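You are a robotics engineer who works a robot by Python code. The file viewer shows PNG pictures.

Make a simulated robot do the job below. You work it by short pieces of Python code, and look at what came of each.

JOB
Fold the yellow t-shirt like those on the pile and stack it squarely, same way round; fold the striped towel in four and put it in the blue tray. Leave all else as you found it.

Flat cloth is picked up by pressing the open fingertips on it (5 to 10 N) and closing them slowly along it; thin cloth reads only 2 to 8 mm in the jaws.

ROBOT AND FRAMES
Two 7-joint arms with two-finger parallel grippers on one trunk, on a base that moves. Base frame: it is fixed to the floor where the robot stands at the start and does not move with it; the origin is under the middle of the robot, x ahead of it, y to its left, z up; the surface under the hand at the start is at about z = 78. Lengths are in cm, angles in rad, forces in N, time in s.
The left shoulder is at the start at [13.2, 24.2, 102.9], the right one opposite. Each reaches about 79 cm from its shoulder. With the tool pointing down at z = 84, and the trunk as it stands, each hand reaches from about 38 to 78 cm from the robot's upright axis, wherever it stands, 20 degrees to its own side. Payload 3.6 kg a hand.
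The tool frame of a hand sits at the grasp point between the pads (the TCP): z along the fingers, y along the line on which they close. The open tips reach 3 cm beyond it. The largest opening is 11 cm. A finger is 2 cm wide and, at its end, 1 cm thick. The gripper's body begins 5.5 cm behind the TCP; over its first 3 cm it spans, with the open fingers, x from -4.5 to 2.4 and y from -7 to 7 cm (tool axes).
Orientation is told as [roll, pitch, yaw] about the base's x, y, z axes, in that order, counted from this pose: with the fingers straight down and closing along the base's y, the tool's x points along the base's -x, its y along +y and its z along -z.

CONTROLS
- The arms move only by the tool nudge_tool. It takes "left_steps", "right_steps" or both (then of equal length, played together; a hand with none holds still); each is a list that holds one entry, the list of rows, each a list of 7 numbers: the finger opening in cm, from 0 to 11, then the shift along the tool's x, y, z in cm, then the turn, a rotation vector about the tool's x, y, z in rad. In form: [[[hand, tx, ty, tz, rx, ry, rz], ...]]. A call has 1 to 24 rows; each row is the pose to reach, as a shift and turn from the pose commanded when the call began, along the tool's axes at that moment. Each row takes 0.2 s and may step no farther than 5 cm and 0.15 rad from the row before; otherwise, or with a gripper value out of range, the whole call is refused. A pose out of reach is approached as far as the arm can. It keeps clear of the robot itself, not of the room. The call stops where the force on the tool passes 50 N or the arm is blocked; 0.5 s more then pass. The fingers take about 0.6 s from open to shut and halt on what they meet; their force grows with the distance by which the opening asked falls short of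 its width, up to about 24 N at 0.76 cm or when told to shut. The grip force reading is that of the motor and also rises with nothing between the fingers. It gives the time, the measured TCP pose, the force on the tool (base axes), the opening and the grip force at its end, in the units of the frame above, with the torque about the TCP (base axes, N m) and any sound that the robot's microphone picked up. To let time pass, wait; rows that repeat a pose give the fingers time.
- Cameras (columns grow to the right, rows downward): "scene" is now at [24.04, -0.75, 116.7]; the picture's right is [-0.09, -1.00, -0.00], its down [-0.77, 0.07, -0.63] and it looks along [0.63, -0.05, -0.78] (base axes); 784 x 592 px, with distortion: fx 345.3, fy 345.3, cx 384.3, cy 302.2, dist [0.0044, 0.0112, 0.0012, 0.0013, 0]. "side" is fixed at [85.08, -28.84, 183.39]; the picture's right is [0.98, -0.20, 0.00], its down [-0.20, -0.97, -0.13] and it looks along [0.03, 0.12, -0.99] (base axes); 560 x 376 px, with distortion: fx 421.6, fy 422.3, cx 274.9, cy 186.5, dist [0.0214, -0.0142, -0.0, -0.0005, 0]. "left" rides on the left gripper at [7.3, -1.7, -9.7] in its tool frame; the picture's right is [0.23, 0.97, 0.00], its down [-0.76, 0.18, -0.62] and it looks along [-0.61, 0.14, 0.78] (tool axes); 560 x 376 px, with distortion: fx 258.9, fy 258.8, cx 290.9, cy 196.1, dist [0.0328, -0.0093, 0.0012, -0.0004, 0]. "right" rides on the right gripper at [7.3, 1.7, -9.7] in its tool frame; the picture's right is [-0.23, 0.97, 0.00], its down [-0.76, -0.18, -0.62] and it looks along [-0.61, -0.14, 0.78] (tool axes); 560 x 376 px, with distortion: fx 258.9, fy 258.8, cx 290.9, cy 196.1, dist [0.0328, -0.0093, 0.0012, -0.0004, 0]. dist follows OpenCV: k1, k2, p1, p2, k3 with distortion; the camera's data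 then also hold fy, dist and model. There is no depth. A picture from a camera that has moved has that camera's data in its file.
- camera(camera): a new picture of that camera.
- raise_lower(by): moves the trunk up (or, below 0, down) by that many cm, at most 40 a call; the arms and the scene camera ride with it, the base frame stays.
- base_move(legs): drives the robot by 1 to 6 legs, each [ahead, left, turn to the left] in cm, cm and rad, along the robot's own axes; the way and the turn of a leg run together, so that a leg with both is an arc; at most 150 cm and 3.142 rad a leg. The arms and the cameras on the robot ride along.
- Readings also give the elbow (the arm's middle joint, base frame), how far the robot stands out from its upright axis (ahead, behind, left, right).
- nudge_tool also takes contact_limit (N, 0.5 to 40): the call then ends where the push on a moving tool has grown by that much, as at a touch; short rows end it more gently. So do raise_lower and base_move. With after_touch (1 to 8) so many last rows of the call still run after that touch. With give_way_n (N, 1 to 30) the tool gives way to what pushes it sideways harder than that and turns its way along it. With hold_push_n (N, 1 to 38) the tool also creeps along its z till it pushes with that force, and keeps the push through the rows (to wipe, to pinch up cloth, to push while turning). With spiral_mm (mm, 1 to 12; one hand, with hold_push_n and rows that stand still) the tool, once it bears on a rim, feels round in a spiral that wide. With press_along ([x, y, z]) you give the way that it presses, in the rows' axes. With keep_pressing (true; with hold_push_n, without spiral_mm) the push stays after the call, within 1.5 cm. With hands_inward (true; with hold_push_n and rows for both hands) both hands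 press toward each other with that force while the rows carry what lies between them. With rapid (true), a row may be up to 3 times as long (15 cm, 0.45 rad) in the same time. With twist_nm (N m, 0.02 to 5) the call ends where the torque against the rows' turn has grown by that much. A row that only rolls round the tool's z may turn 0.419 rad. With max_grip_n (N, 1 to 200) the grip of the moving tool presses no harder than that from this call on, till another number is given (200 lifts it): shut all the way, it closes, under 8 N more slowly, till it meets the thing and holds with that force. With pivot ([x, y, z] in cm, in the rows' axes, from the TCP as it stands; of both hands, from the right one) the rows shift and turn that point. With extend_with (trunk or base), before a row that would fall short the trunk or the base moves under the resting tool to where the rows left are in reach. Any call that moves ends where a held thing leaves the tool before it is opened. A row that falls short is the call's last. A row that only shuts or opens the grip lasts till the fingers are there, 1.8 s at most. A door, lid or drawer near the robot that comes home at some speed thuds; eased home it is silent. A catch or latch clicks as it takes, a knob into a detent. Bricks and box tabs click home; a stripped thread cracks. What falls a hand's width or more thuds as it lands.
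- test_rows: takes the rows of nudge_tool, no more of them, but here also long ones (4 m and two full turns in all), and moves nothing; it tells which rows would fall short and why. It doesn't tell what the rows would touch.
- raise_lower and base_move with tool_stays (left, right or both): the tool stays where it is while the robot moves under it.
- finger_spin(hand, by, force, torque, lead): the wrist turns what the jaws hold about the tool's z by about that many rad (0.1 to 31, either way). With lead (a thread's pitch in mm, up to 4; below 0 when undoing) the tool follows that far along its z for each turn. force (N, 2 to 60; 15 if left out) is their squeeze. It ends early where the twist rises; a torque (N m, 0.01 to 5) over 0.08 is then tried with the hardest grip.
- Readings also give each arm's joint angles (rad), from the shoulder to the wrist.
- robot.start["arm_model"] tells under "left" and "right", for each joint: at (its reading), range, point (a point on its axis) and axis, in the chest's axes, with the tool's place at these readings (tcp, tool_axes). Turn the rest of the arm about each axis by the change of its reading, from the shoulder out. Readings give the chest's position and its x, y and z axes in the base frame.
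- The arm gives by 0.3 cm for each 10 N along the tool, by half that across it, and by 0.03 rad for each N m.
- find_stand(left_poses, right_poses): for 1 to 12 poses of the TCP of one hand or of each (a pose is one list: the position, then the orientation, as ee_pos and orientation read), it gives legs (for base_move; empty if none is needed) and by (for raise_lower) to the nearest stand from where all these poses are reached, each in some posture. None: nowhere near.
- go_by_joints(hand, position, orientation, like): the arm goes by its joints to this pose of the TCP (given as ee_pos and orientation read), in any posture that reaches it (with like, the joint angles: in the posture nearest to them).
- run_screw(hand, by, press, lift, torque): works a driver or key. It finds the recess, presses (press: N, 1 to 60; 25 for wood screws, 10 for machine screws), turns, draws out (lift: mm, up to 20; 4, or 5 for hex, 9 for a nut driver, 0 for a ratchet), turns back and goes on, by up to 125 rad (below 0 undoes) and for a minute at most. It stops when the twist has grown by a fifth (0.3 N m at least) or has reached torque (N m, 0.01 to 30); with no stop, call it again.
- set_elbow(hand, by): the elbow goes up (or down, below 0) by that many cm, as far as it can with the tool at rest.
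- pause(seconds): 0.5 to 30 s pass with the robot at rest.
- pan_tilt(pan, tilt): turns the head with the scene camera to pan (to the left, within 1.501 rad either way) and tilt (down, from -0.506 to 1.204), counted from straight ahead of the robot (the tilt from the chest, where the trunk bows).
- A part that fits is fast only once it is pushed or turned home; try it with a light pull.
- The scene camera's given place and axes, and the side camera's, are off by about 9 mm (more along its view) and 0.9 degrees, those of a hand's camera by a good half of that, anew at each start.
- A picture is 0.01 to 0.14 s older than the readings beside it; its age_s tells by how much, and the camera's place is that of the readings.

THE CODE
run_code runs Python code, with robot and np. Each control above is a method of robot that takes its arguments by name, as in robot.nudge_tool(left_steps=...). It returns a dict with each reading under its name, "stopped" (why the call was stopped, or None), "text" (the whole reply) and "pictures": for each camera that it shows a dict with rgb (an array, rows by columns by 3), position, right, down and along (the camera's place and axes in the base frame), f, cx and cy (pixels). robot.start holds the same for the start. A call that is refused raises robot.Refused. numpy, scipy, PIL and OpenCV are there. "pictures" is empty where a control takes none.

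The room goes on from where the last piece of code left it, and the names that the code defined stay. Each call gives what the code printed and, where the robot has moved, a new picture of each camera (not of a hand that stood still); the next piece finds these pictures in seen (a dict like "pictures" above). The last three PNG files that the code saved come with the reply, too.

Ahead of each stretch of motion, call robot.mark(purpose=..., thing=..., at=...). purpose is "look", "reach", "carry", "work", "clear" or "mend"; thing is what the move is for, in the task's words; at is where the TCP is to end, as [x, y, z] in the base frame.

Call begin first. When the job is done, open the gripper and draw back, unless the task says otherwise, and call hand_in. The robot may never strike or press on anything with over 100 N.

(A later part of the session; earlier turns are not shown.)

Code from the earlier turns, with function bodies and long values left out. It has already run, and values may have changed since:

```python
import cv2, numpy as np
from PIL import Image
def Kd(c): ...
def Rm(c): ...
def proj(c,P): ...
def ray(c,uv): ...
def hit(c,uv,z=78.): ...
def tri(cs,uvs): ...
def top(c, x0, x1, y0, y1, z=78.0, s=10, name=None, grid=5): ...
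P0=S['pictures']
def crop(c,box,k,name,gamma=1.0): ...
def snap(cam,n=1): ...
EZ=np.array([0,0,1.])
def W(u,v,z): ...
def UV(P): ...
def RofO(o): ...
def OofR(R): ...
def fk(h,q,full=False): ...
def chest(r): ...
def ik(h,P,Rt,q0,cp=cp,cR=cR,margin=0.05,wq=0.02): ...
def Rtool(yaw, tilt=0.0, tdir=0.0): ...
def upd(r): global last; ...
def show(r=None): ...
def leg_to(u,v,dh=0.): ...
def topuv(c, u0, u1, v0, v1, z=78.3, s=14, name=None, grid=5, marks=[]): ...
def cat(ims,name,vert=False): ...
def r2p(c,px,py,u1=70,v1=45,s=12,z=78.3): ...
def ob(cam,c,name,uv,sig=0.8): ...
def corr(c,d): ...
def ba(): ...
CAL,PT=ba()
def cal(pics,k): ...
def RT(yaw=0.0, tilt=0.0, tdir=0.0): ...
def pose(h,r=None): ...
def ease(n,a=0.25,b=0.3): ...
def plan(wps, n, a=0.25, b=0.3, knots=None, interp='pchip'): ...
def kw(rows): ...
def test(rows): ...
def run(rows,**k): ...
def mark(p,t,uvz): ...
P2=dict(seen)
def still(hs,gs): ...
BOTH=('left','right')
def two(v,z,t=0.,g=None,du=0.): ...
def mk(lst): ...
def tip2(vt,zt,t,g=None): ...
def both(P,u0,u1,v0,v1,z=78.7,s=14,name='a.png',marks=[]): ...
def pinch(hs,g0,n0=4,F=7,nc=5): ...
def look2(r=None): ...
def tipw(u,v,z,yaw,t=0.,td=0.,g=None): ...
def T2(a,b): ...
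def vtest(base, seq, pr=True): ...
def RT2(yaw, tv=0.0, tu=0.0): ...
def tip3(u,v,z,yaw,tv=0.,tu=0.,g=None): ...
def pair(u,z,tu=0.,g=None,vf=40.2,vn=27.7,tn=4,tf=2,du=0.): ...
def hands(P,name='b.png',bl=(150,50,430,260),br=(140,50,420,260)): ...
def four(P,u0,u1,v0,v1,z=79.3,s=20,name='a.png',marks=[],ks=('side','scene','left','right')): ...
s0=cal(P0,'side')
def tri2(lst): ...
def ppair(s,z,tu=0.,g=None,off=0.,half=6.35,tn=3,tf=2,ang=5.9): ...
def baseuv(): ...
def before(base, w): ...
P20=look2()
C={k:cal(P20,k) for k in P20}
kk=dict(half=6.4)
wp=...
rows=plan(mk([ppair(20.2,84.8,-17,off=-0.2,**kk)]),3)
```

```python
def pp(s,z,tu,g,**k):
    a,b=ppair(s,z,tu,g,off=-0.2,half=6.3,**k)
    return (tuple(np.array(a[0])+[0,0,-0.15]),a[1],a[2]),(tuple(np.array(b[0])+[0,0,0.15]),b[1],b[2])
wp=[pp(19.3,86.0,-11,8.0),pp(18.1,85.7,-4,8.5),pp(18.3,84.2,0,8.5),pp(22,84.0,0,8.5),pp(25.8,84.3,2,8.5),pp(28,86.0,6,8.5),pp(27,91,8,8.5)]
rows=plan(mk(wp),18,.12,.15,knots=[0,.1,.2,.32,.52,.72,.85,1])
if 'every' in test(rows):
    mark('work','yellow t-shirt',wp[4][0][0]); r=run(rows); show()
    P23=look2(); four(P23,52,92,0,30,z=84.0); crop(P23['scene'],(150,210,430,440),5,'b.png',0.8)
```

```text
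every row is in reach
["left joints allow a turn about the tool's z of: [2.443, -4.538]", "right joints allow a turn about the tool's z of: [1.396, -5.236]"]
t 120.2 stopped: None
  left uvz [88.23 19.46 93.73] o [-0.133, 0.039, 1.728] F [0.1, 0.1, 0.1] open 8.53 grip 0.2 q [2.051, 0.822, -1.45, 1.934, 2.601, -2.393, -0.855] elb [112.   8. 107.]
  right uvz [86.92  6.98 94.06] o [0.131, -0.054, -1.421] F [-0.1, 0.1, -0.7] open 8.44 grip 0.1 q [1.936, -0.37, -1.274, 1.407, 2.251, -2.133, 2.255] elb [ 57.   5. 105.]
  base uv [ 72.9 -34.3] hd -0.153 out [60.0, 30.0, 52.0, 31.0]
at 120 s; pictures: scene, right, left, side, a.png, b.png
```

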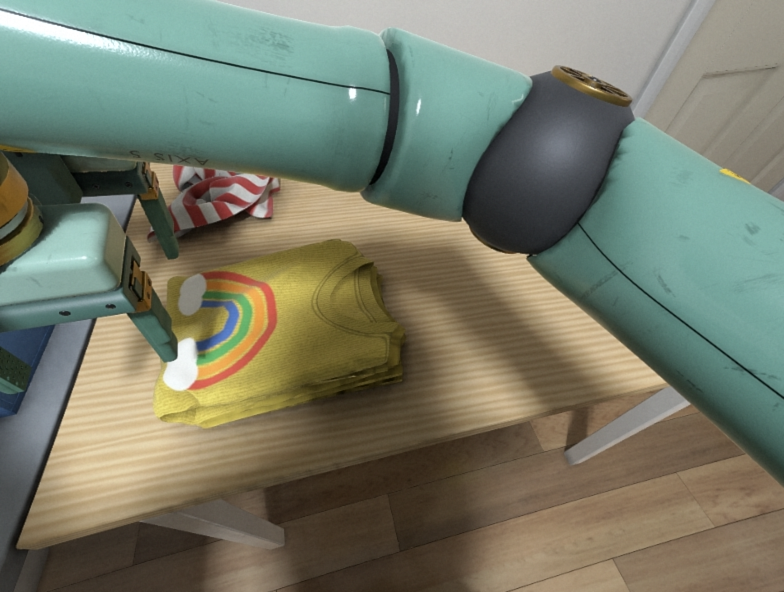

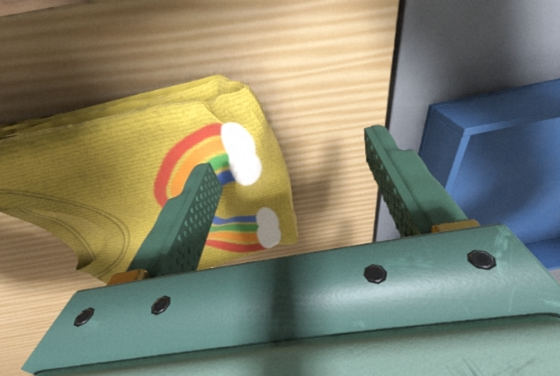

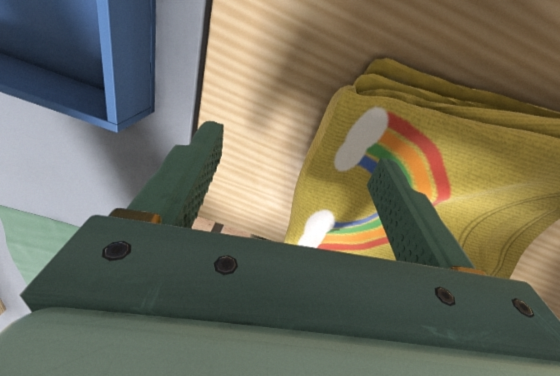

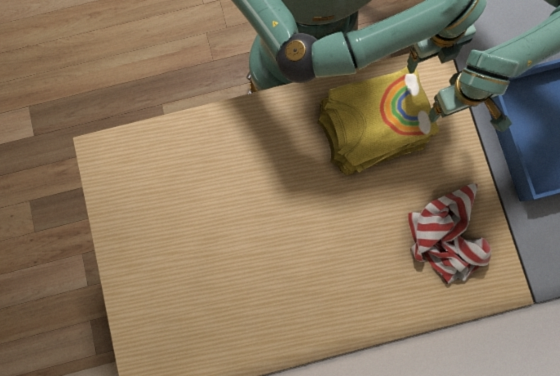

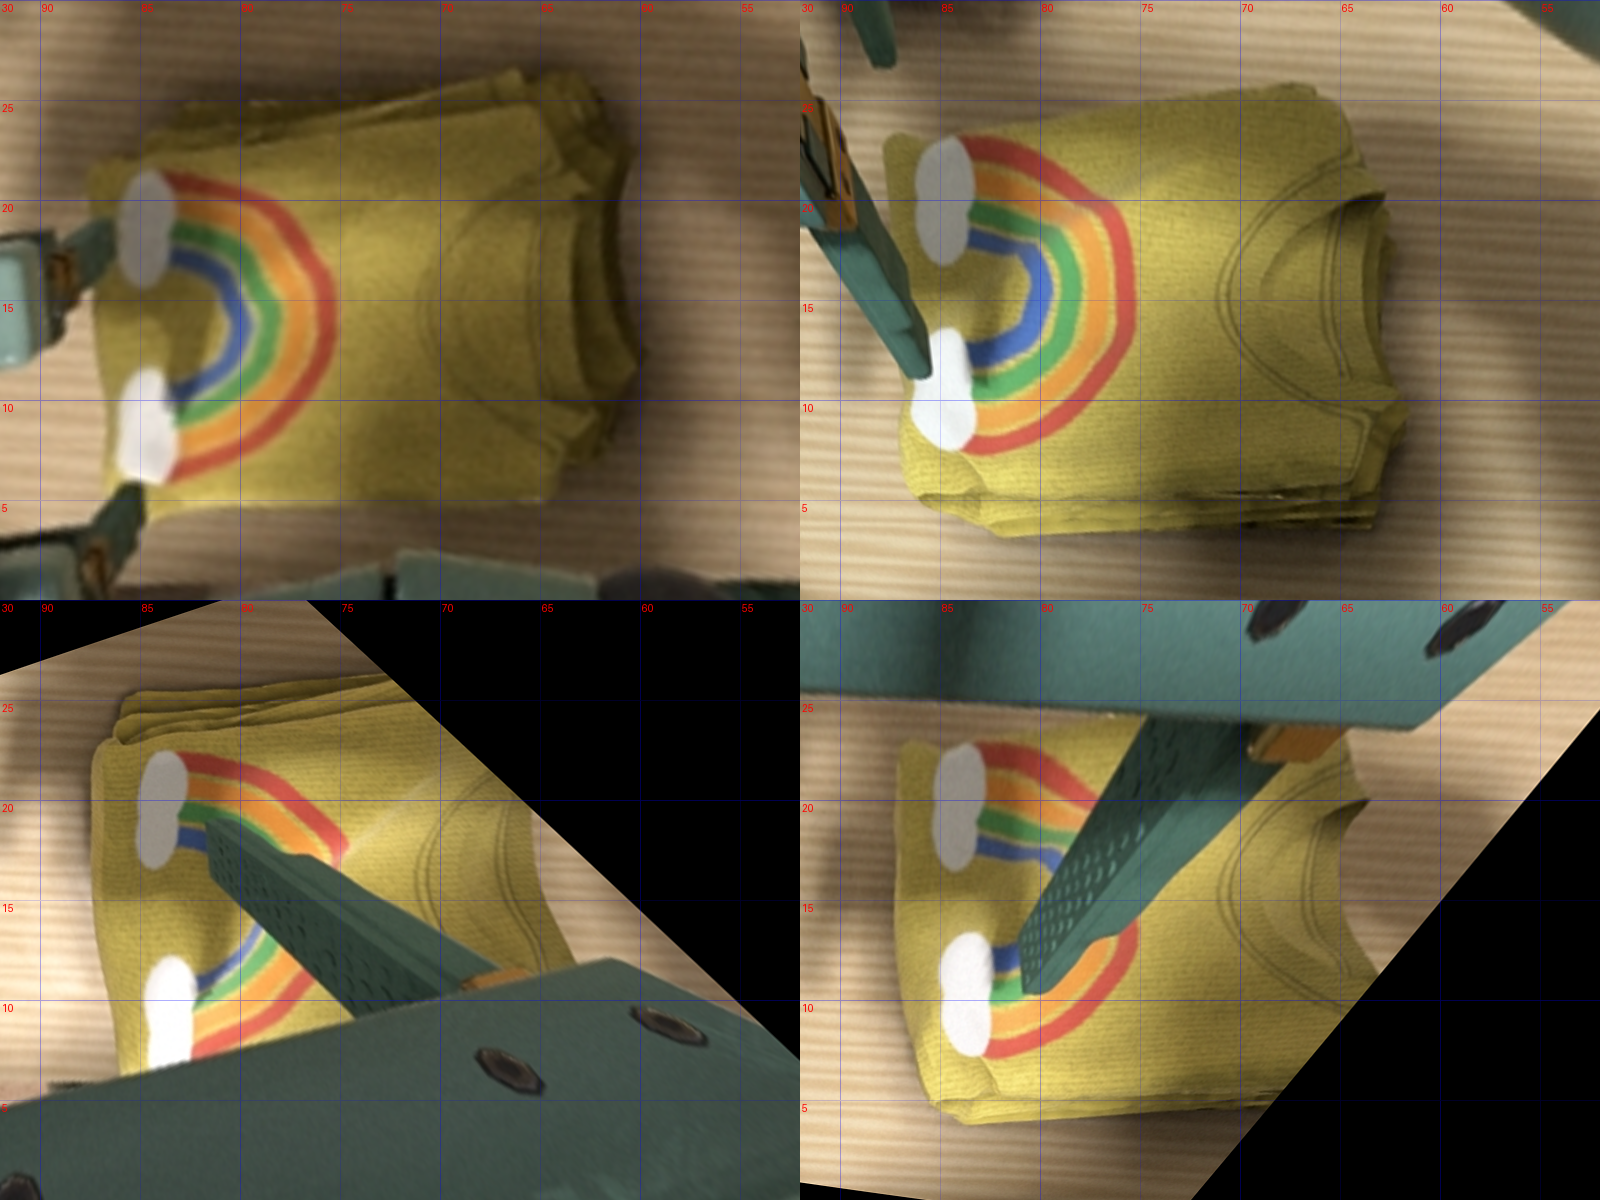

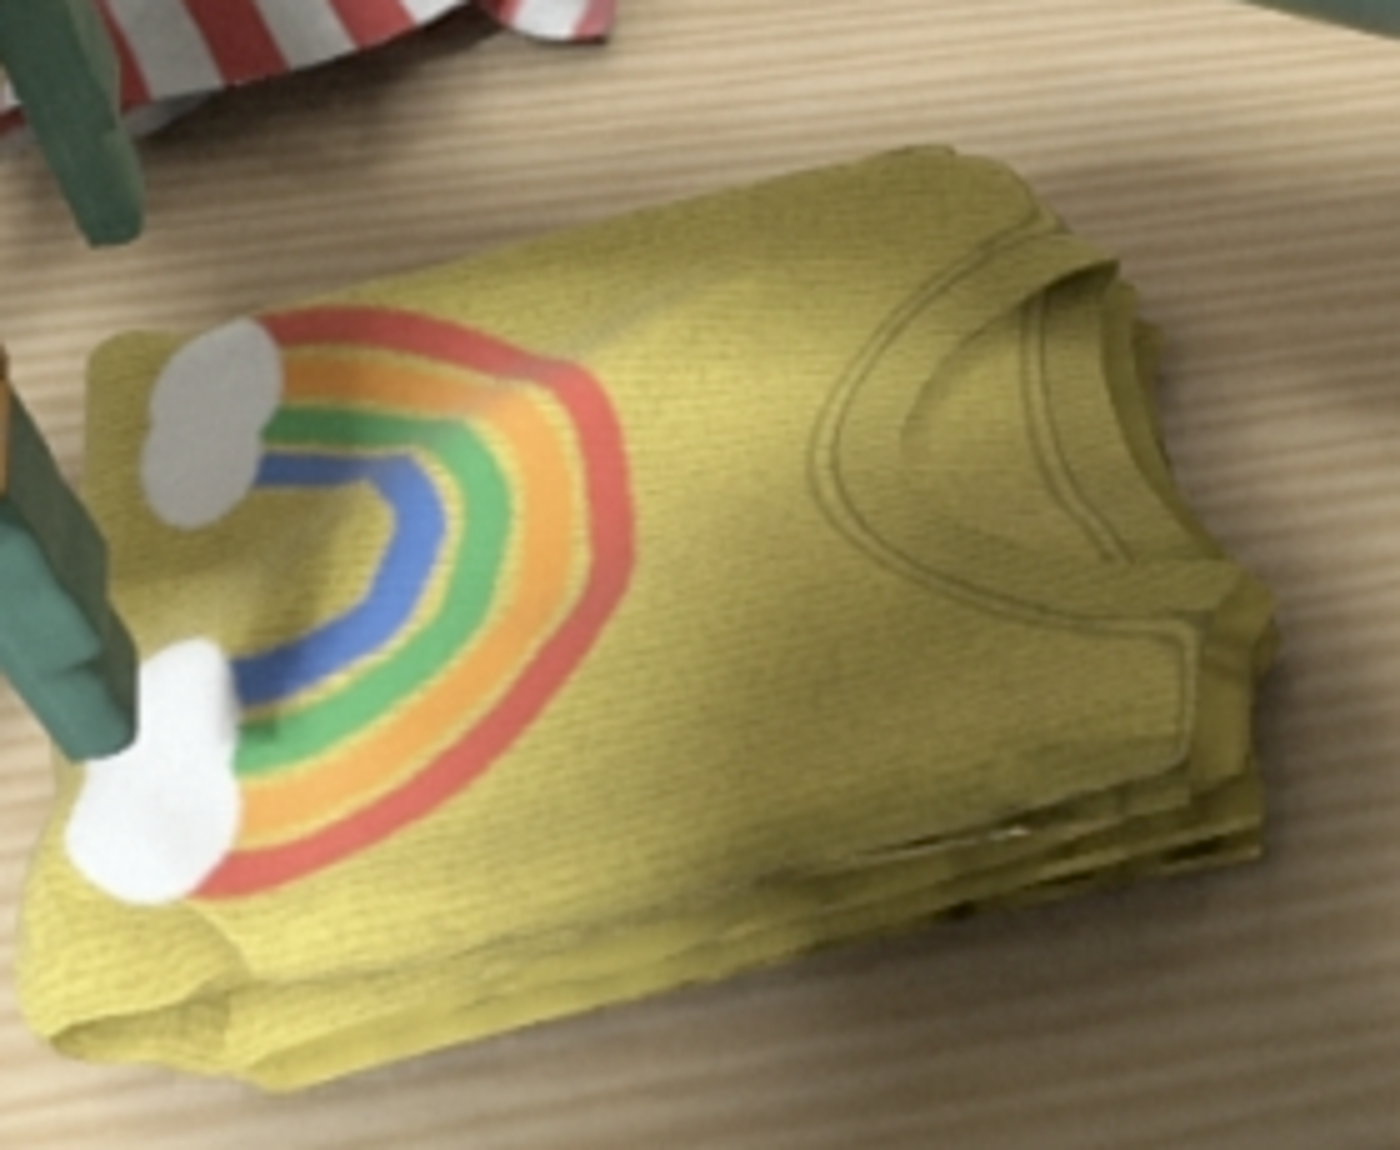

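```python
sd=snap('side',4)
crop(sd,(395,170,505,295),9,'a.png',0.9)
crop(P20['scene'],(135,135,295,250),9,'b.png',0.9)
cat([Image.fromarray(P0['scene']['rgb']).crop((425,40,535,105)).resize((990,585),Image.BICUBIC),Image.fromarray(P2['scene']['rgb']).crop((0,150,130,240)).resize((845,585),Image.BICUBIC)],'c.png')
```

```text
at 120 s; pictures: a.png, b.png, c.png
```

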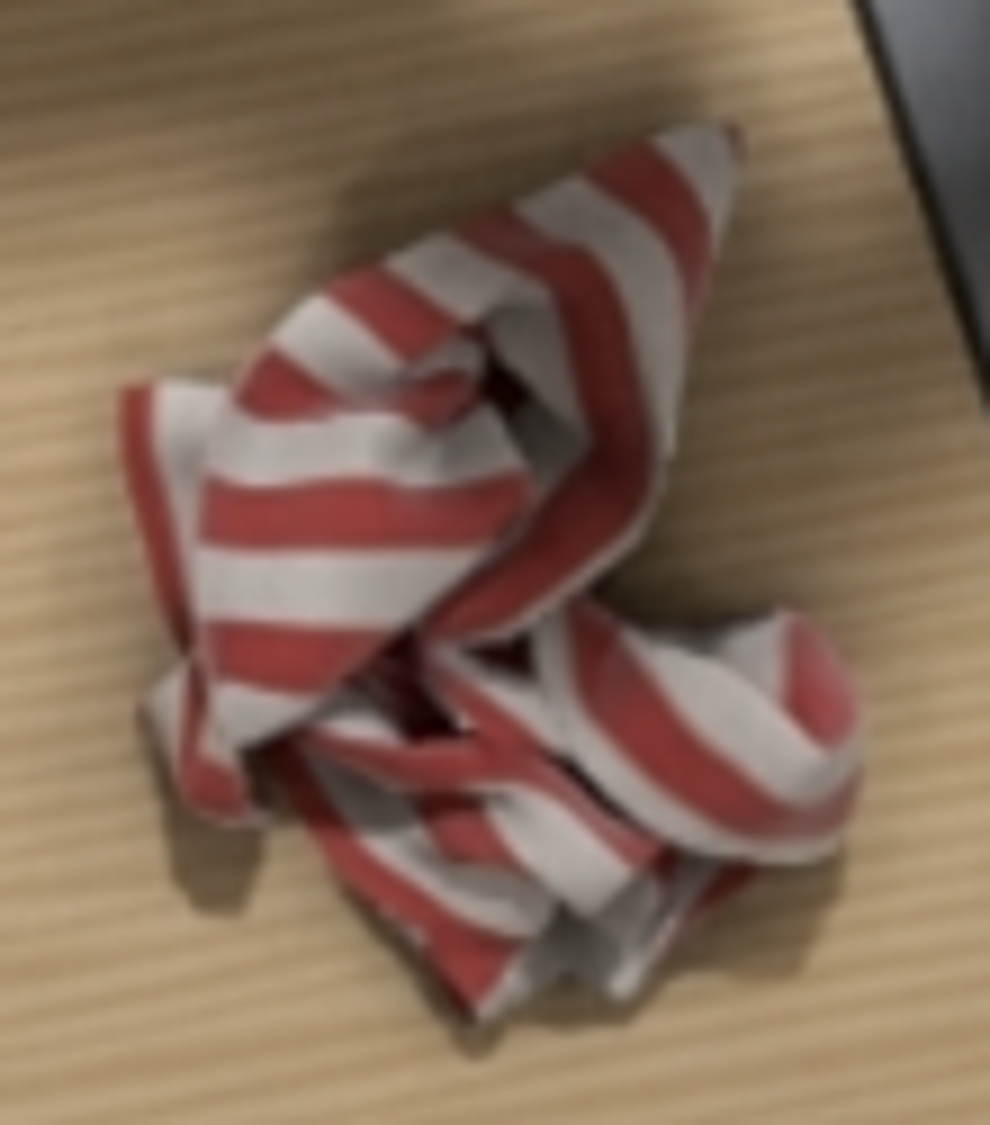

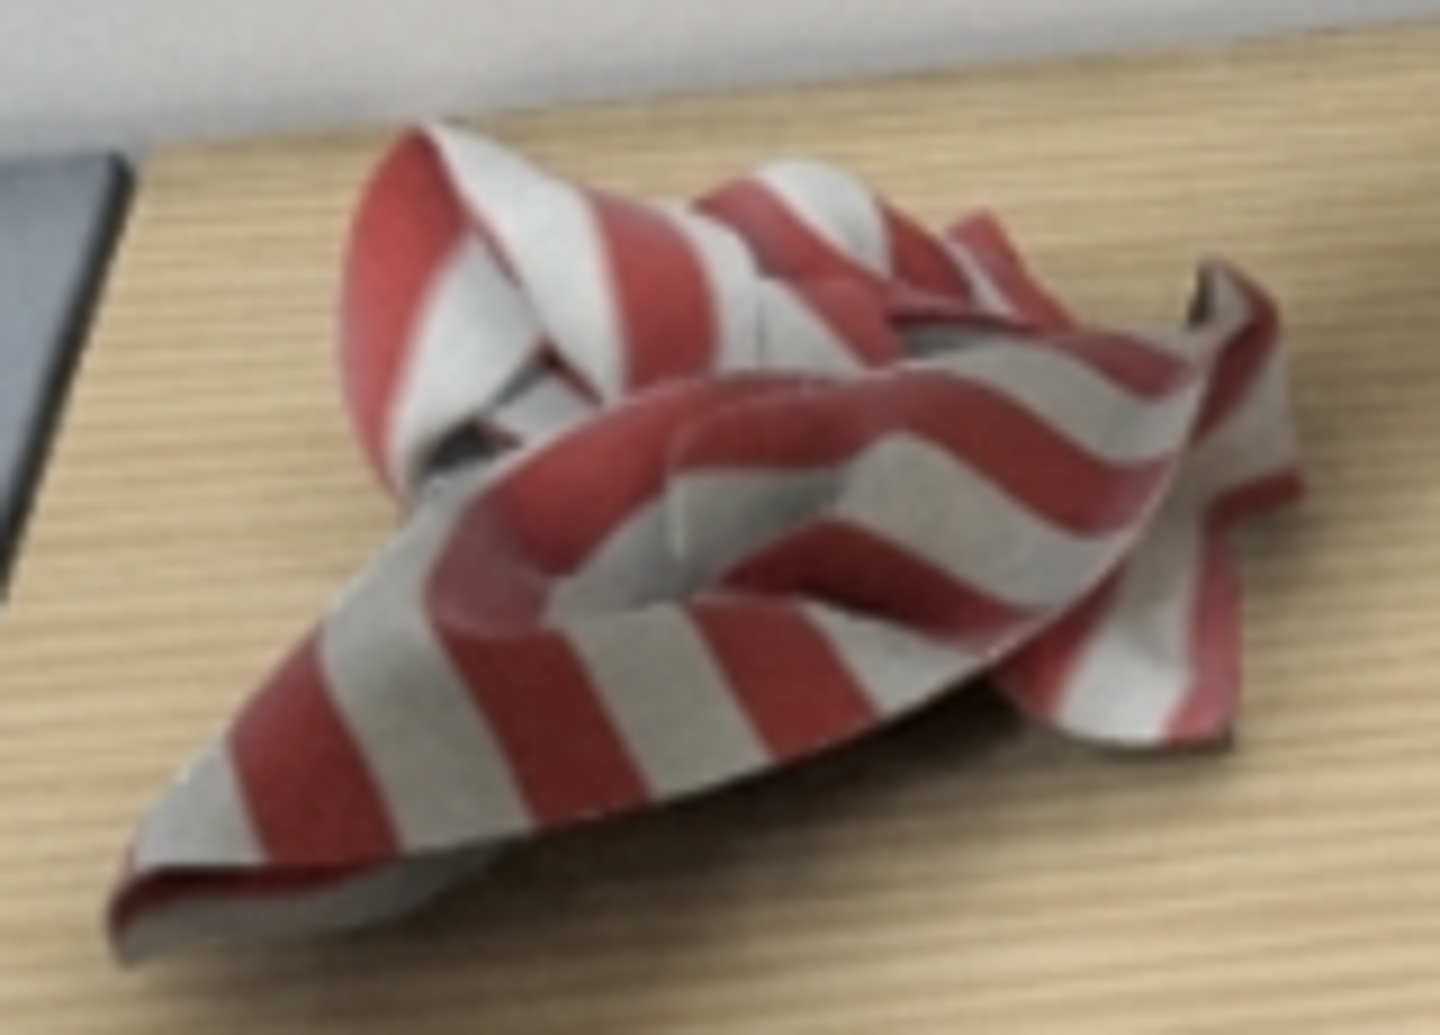

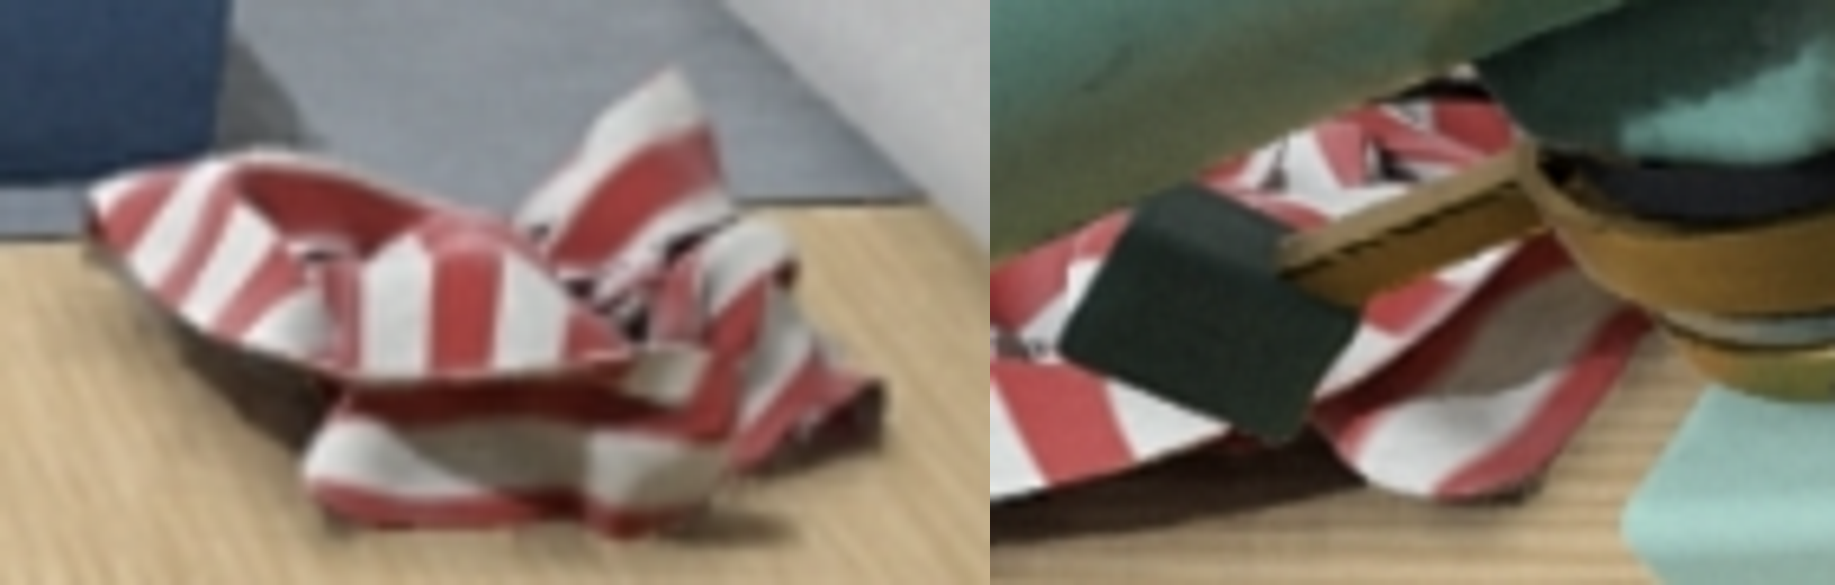

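```python
sdc=corr(sd,CAL['side']); c20=cal(P20,'scene'); c0=cal(P0,'scene')
fa=lambda x,y:(395+x/9-.45,170+y/9-.45); fb=lambda x,y:(135+x/9-.45,135+y/9-.45); fc=lambda x,y:(425+x/9-.45,40+y/9-.45)
print('corner1',tri2([(sdc,fa(120,390)),(c20,fb(1230,738)),(c0,fc(325,522))]))
print('corner2',tri2([(sdc,fa(478,1015)),(c20,fb(985,210)),(c0,fc(880,382))]))
print('over a',tri2([(sdc,fa(205,480)),(c20,fb(1135,535))]),'over b',tri2([(sdc,fa(238,405)),(c20,fb(1055,612))]),'over c',tri2([(sdc,fa(275,345)),(c20,fb(990,655))]))
print('tip',tri2([(sdc,fa(735,125)),(c20,fb(115,900))]),'peak',tri2([(sdc,fa(790,612)),(c20,fb(425,122))]))
print('edge fold',tri2([(sdc,fa(145,705)),(c20,fb(1303,485))]))
# tray
print('tray rim far',tri2([(s0,(1600/3-.33,592/3-.33)),(c20,(69,198))]),'foot',UV(hit(s0,[(1570/3,602/3),(1444/3,257/3)],78.1)).round(1))
for z in(84,85): print(z,UV(hit(c0,[(901/2,72/2),(856/2,15/2)],z)).round(1).tolist(),UV(hit(s0,[(1600/3,594/3),(1478/3,230/3)],z)).round(1).tolist())
```

```text
corner1 (array([76.16, 39.06, 78.92]), array([0.31, 0.18, 0.27]))
corner2 (array([80.43, 56.95, 80.04]), array([0.06, 0.1 , 0.14]))
over a (array([76.99, 41.64, 81.86]), array([0.05, 0.05])) over b (array([78.48, 39.94, 81.63]), array([0.04, 0.04])) over c (array([79.67, 38.64, 81.88]), array([0.1, 0.1]))
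tip (array([93.68, 35.94, 81.2 ]), array([0.05, 0.05])) peak (array([87.84, 48.13, 87.54]), array([0.33, 0.33]))
edge fold (array([74.49, 47.17, 78.97]), array([0.07, 0.07]))
tray rim far (array([103.66,  42.33,  84.6 ]), array([0.18, 0.18])) foot [[105.2  42.8  78.1]
 [104.3  11.8  78.1]]
84 [[104.6, 42.9, 84.0], [135.7, 42.7, 84.0]] [[104.2, 42.6, 84.0], [104.2, 11.8, 84.0]]
85 [[100.8, 41.8, 85.0], [130.9, 41.6, 85.0]] [[103.6, 42.5, 85.0], [103.6, 12.0, 85.0]]
at 120 s; pictures: none, as the robot has not moved
```

```python
def tipd(u,v,z,yaw,t,td,g): return tipw(u,v,z,yaw,t,td,g)
B=(74,-26.5,3)
hov=tipd(75.0,41.2,82.6,80,35,80,4.0); tgt=tipd(77.6,41.7,78.8,80,35,80,4.0)
t=vtest(B,{'right':[tipd(80,20,92,40,15,80,6),tipd(73,38,87,80,30,80,4),hov,tgt]})
if 'every' in t:
    mark('reach','striped towel',tgt[0])
    r=upd(robot.base_move(legs=[leg_to(B[0],B[1],np.radians(B[2]))])); show()
    rows=plan({'right':[tipd(78,24,91,50,20,80,6),tipd(72.8,38.5,86.5,77,33,80,4.2),hov]},16,.15,.3)
    if r['stopped'] is None and 'every' in test(rows):
        r=run(rows); show()
```

```text
(74, -26.5, 3) every row is in reach
t 121.9 stopped: None
  left uvz [100.14  23.1   93.75] o [-0.14, 0.031, 1.936] F [0.2, 0.0, -0.1] open 8.53 grip 0.1 q [2.059, 0.815, -1.461, 1.925, 2.613, -2.402, -0.853] elb [121.   7. 107.]
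  right uvz [96.27 11.12 94.02] o [0.131, -0.052, -1.214] F [0.0, 0.1, -0.8] open 8.44 grip 0.1 q [1.936, -0.37, -1.274, 1.407, 2.251, -2.133, 2.255] elb [ 66.  15. 105.]
  base uv [ 74.2 -26.6] hd 0.051 out [60.0, 32.0, 52.0, 31.0]
every row is in reach
["right joints allow a turn about the tool's z of: [2.967, -2.967]"]
t 125.6 stopped: None
  left uvz [100.    22.99  93.82] o [-0.141, 0.033, 1.934] F [0.1, 0.3, 0.1] open 8.53 grip 0.0 q [2.059, 0.815, -1.461, 1.925, 2.611, -2.402, -0.853] elb [121.   7. 107.]
  right uvz [73.16 40.81 85.09] o [0.001, -0.609, -0.12] F [-0.1, 0.5, -0.7] open 4.14 grip 0.0 q [1.295, 0.021, -0.351, 1.225, 1.604, -2.157, -0.026] elb [52. 15. 88.]
  base uv [ 74.2 -26.7] hd 0.051 out [72.0, 32.0, 52.0, 30.0]
at 126 s; pictures: scene, right, left, side
```

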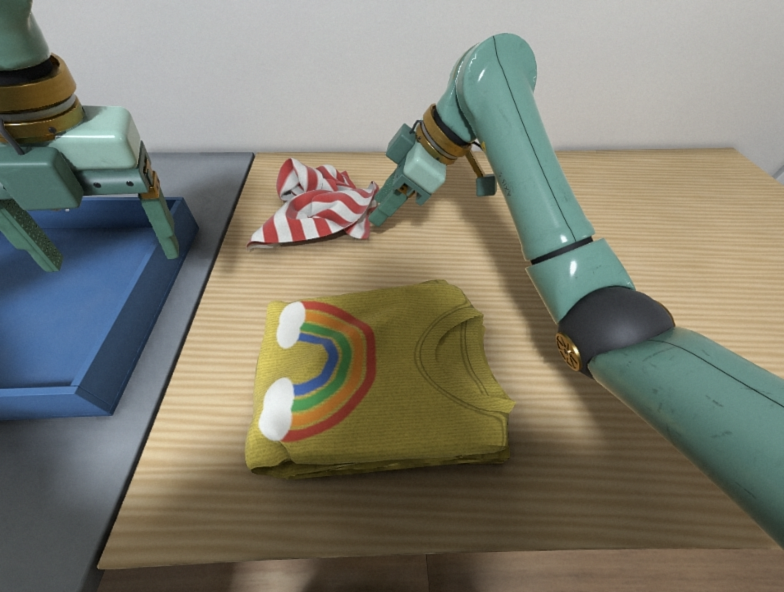

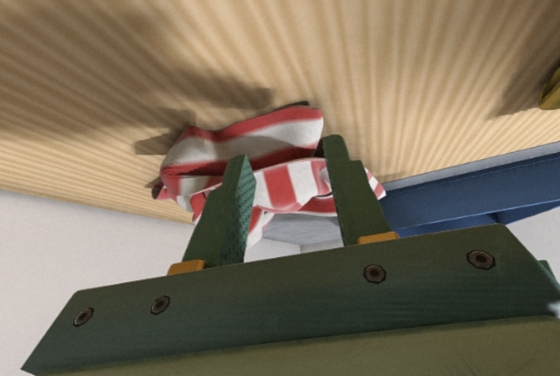

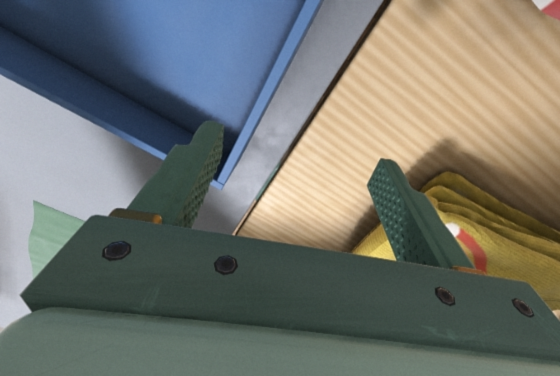

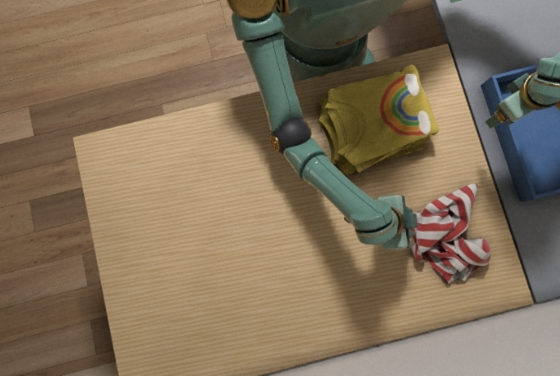

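```python
P24=look2()
four(P24,52,92,0,30,z=84.0,ks=('side','scene'))
crop(P24['right'],(130,80,400,240),6,'b.png',0.85)
C={k:cal(P24,k) for k in P24}
crop(P24['scene'],(240,145,410,260),8,'c.png',0.9)
print(tri2([(C['right'],(307,103)),(C['scene'],(369,238)),(sdc,fa(120,390))]))
```

```text
(array([76.  , 39.35, 78.78]), array([0.56, 0.18, 0.67]))
at 126 s; pictures: a.png, b.png, c.png
```

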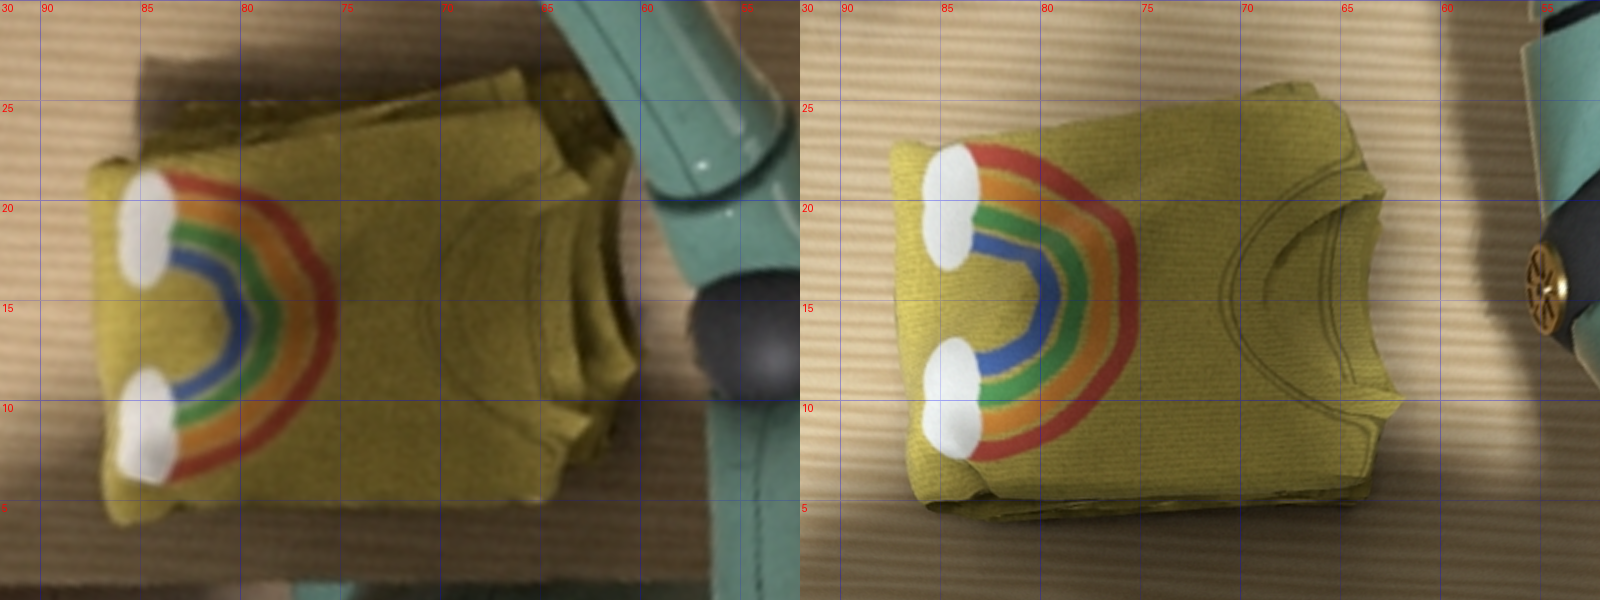

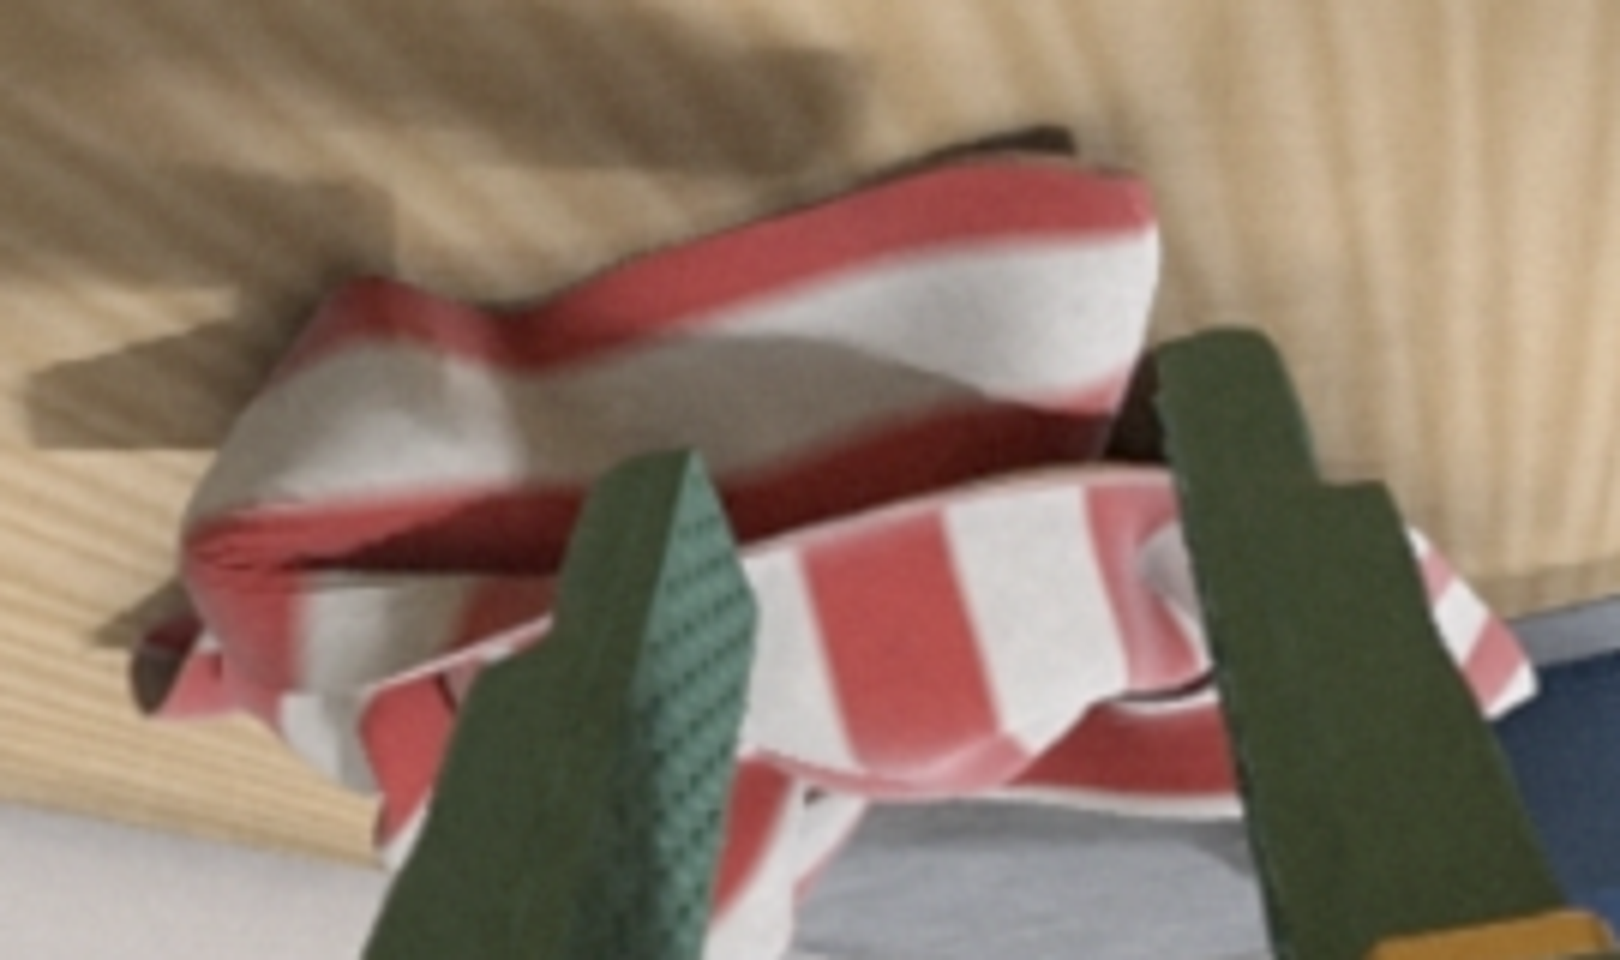

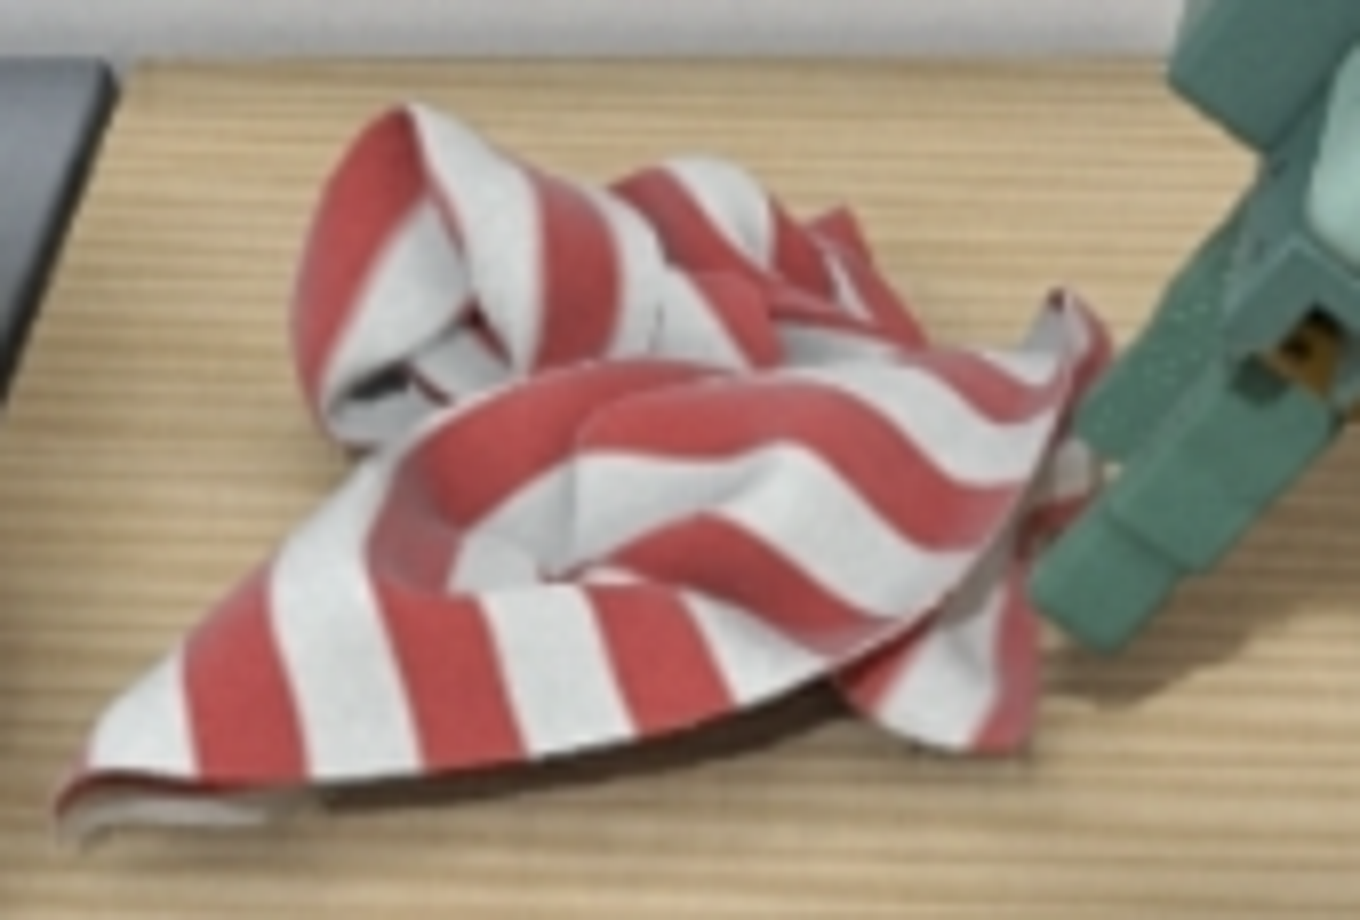

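```python
mark('reach','striped towel',tgt[0])
r=upd(robot.set_elbow(hand='right',by=9)); show()
tgt=tipd(77.4,41.6,79.4,80,35,80,4.0)
rows=plan({'right':[tipd(76.4,41.5,80.4,80,35,80,4.0),tgt]},5,.3,.4)
if 'every' in test(rows):
    r=run(rows); show()
    dn=[float(x) for x in pose('right')[1].T@(-EZ)]
    gs=[4.0]*5+list(np.linspace(4,0,6)[1:])+[0]
    r=run(still(['right'],gs),hold_push_n=7,press_along=dn); show()
    P25=look2(); crop(P25['right'],(170,80,400,240),6,'b.png',0.85); crop(P25['scene'],(240,145,430,260),8,'c.png',0.9)
```

```text
t 127.1 stopped: None
  left uvz [100.   23.   93.8] o [-0.141, 0.033, 1.934] F [0.0, 0.3, 0.1] open 8.53 grip 0.0 q [2.063, 0.815, -1.461, 1.925, 2.615, -2.402, -0.852] elb [121.   7. 107.]
  right uvz [73.13 40.85 85.14] o [-0.003, -0.609, -0.121] F [-0.1, 0.5, -0.7] open 4.14 grip 0.0 q [1.613, 0.367, -1.136, 1.234, 1.974, -1.508, -0.148] elb [44. 17. 96.]
  base uv [ 74.2 -26.7] hd 0.051 out [72.0, 32.0, 52.0, 41.0]
every row is in reach
["right joints allow a turn about the tool's z of: [3.665, -2.793]"]
t 128.6 stopped: None
  left uvz [100.    23.    93.81] o [-0.141, 0.033, 1.934] F [0.0, 0.3, 0.0] open 8.53 grip 0.1 q [2.063, 0.815, -1.461, 1.925, 2.615, -2.402, -0.852] elb [121.   7. 107.]
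  right uvz [75.74 41.28 81.86] o [0.005, -0.613, -0.117] F [-0.4, 0.2, -0.8] open 3.96 grip 0.1 q [1.569, 0.279, -1.14, 1.134, 1.913, -1.45, -0.215] elb [46. 18. 94.]
  base uv [ 74.2 -26.7] hd 0.051 out [73.0, 32.0, 52.0, 38.0]
["right joints allow a turn about the tool's z of: [3.665, -2.793]"]
t 132.1 stopped: None
  left uvz [99.99 22.99 93.87] o [-0.139, 0.033, 1.934] F [0.0, 0.2, 0.0] open 8.53 grip 0.0 q [2.063, 0.815, -1.461, 1.925, 2.615, -2.402, -0.852] elb [121.   7. 107.]
  right uvz [75.79 41.23 81.48] o [-0.002, -0.623, -0.117] F [-1.8, 1.8, 7.5] open 0.28 grip 15.4 q [1.553, 0.283, -1.134, 1.141, 1.897, -1.431, -0.223] elb [46. 17. 94.]
  base uv [ 74.2 -26.7] hd 0.051 out [73.0, 32.0, 52.0, 38.0]
at 132 s; pictures: scene, right, side, b.png, c.png
```

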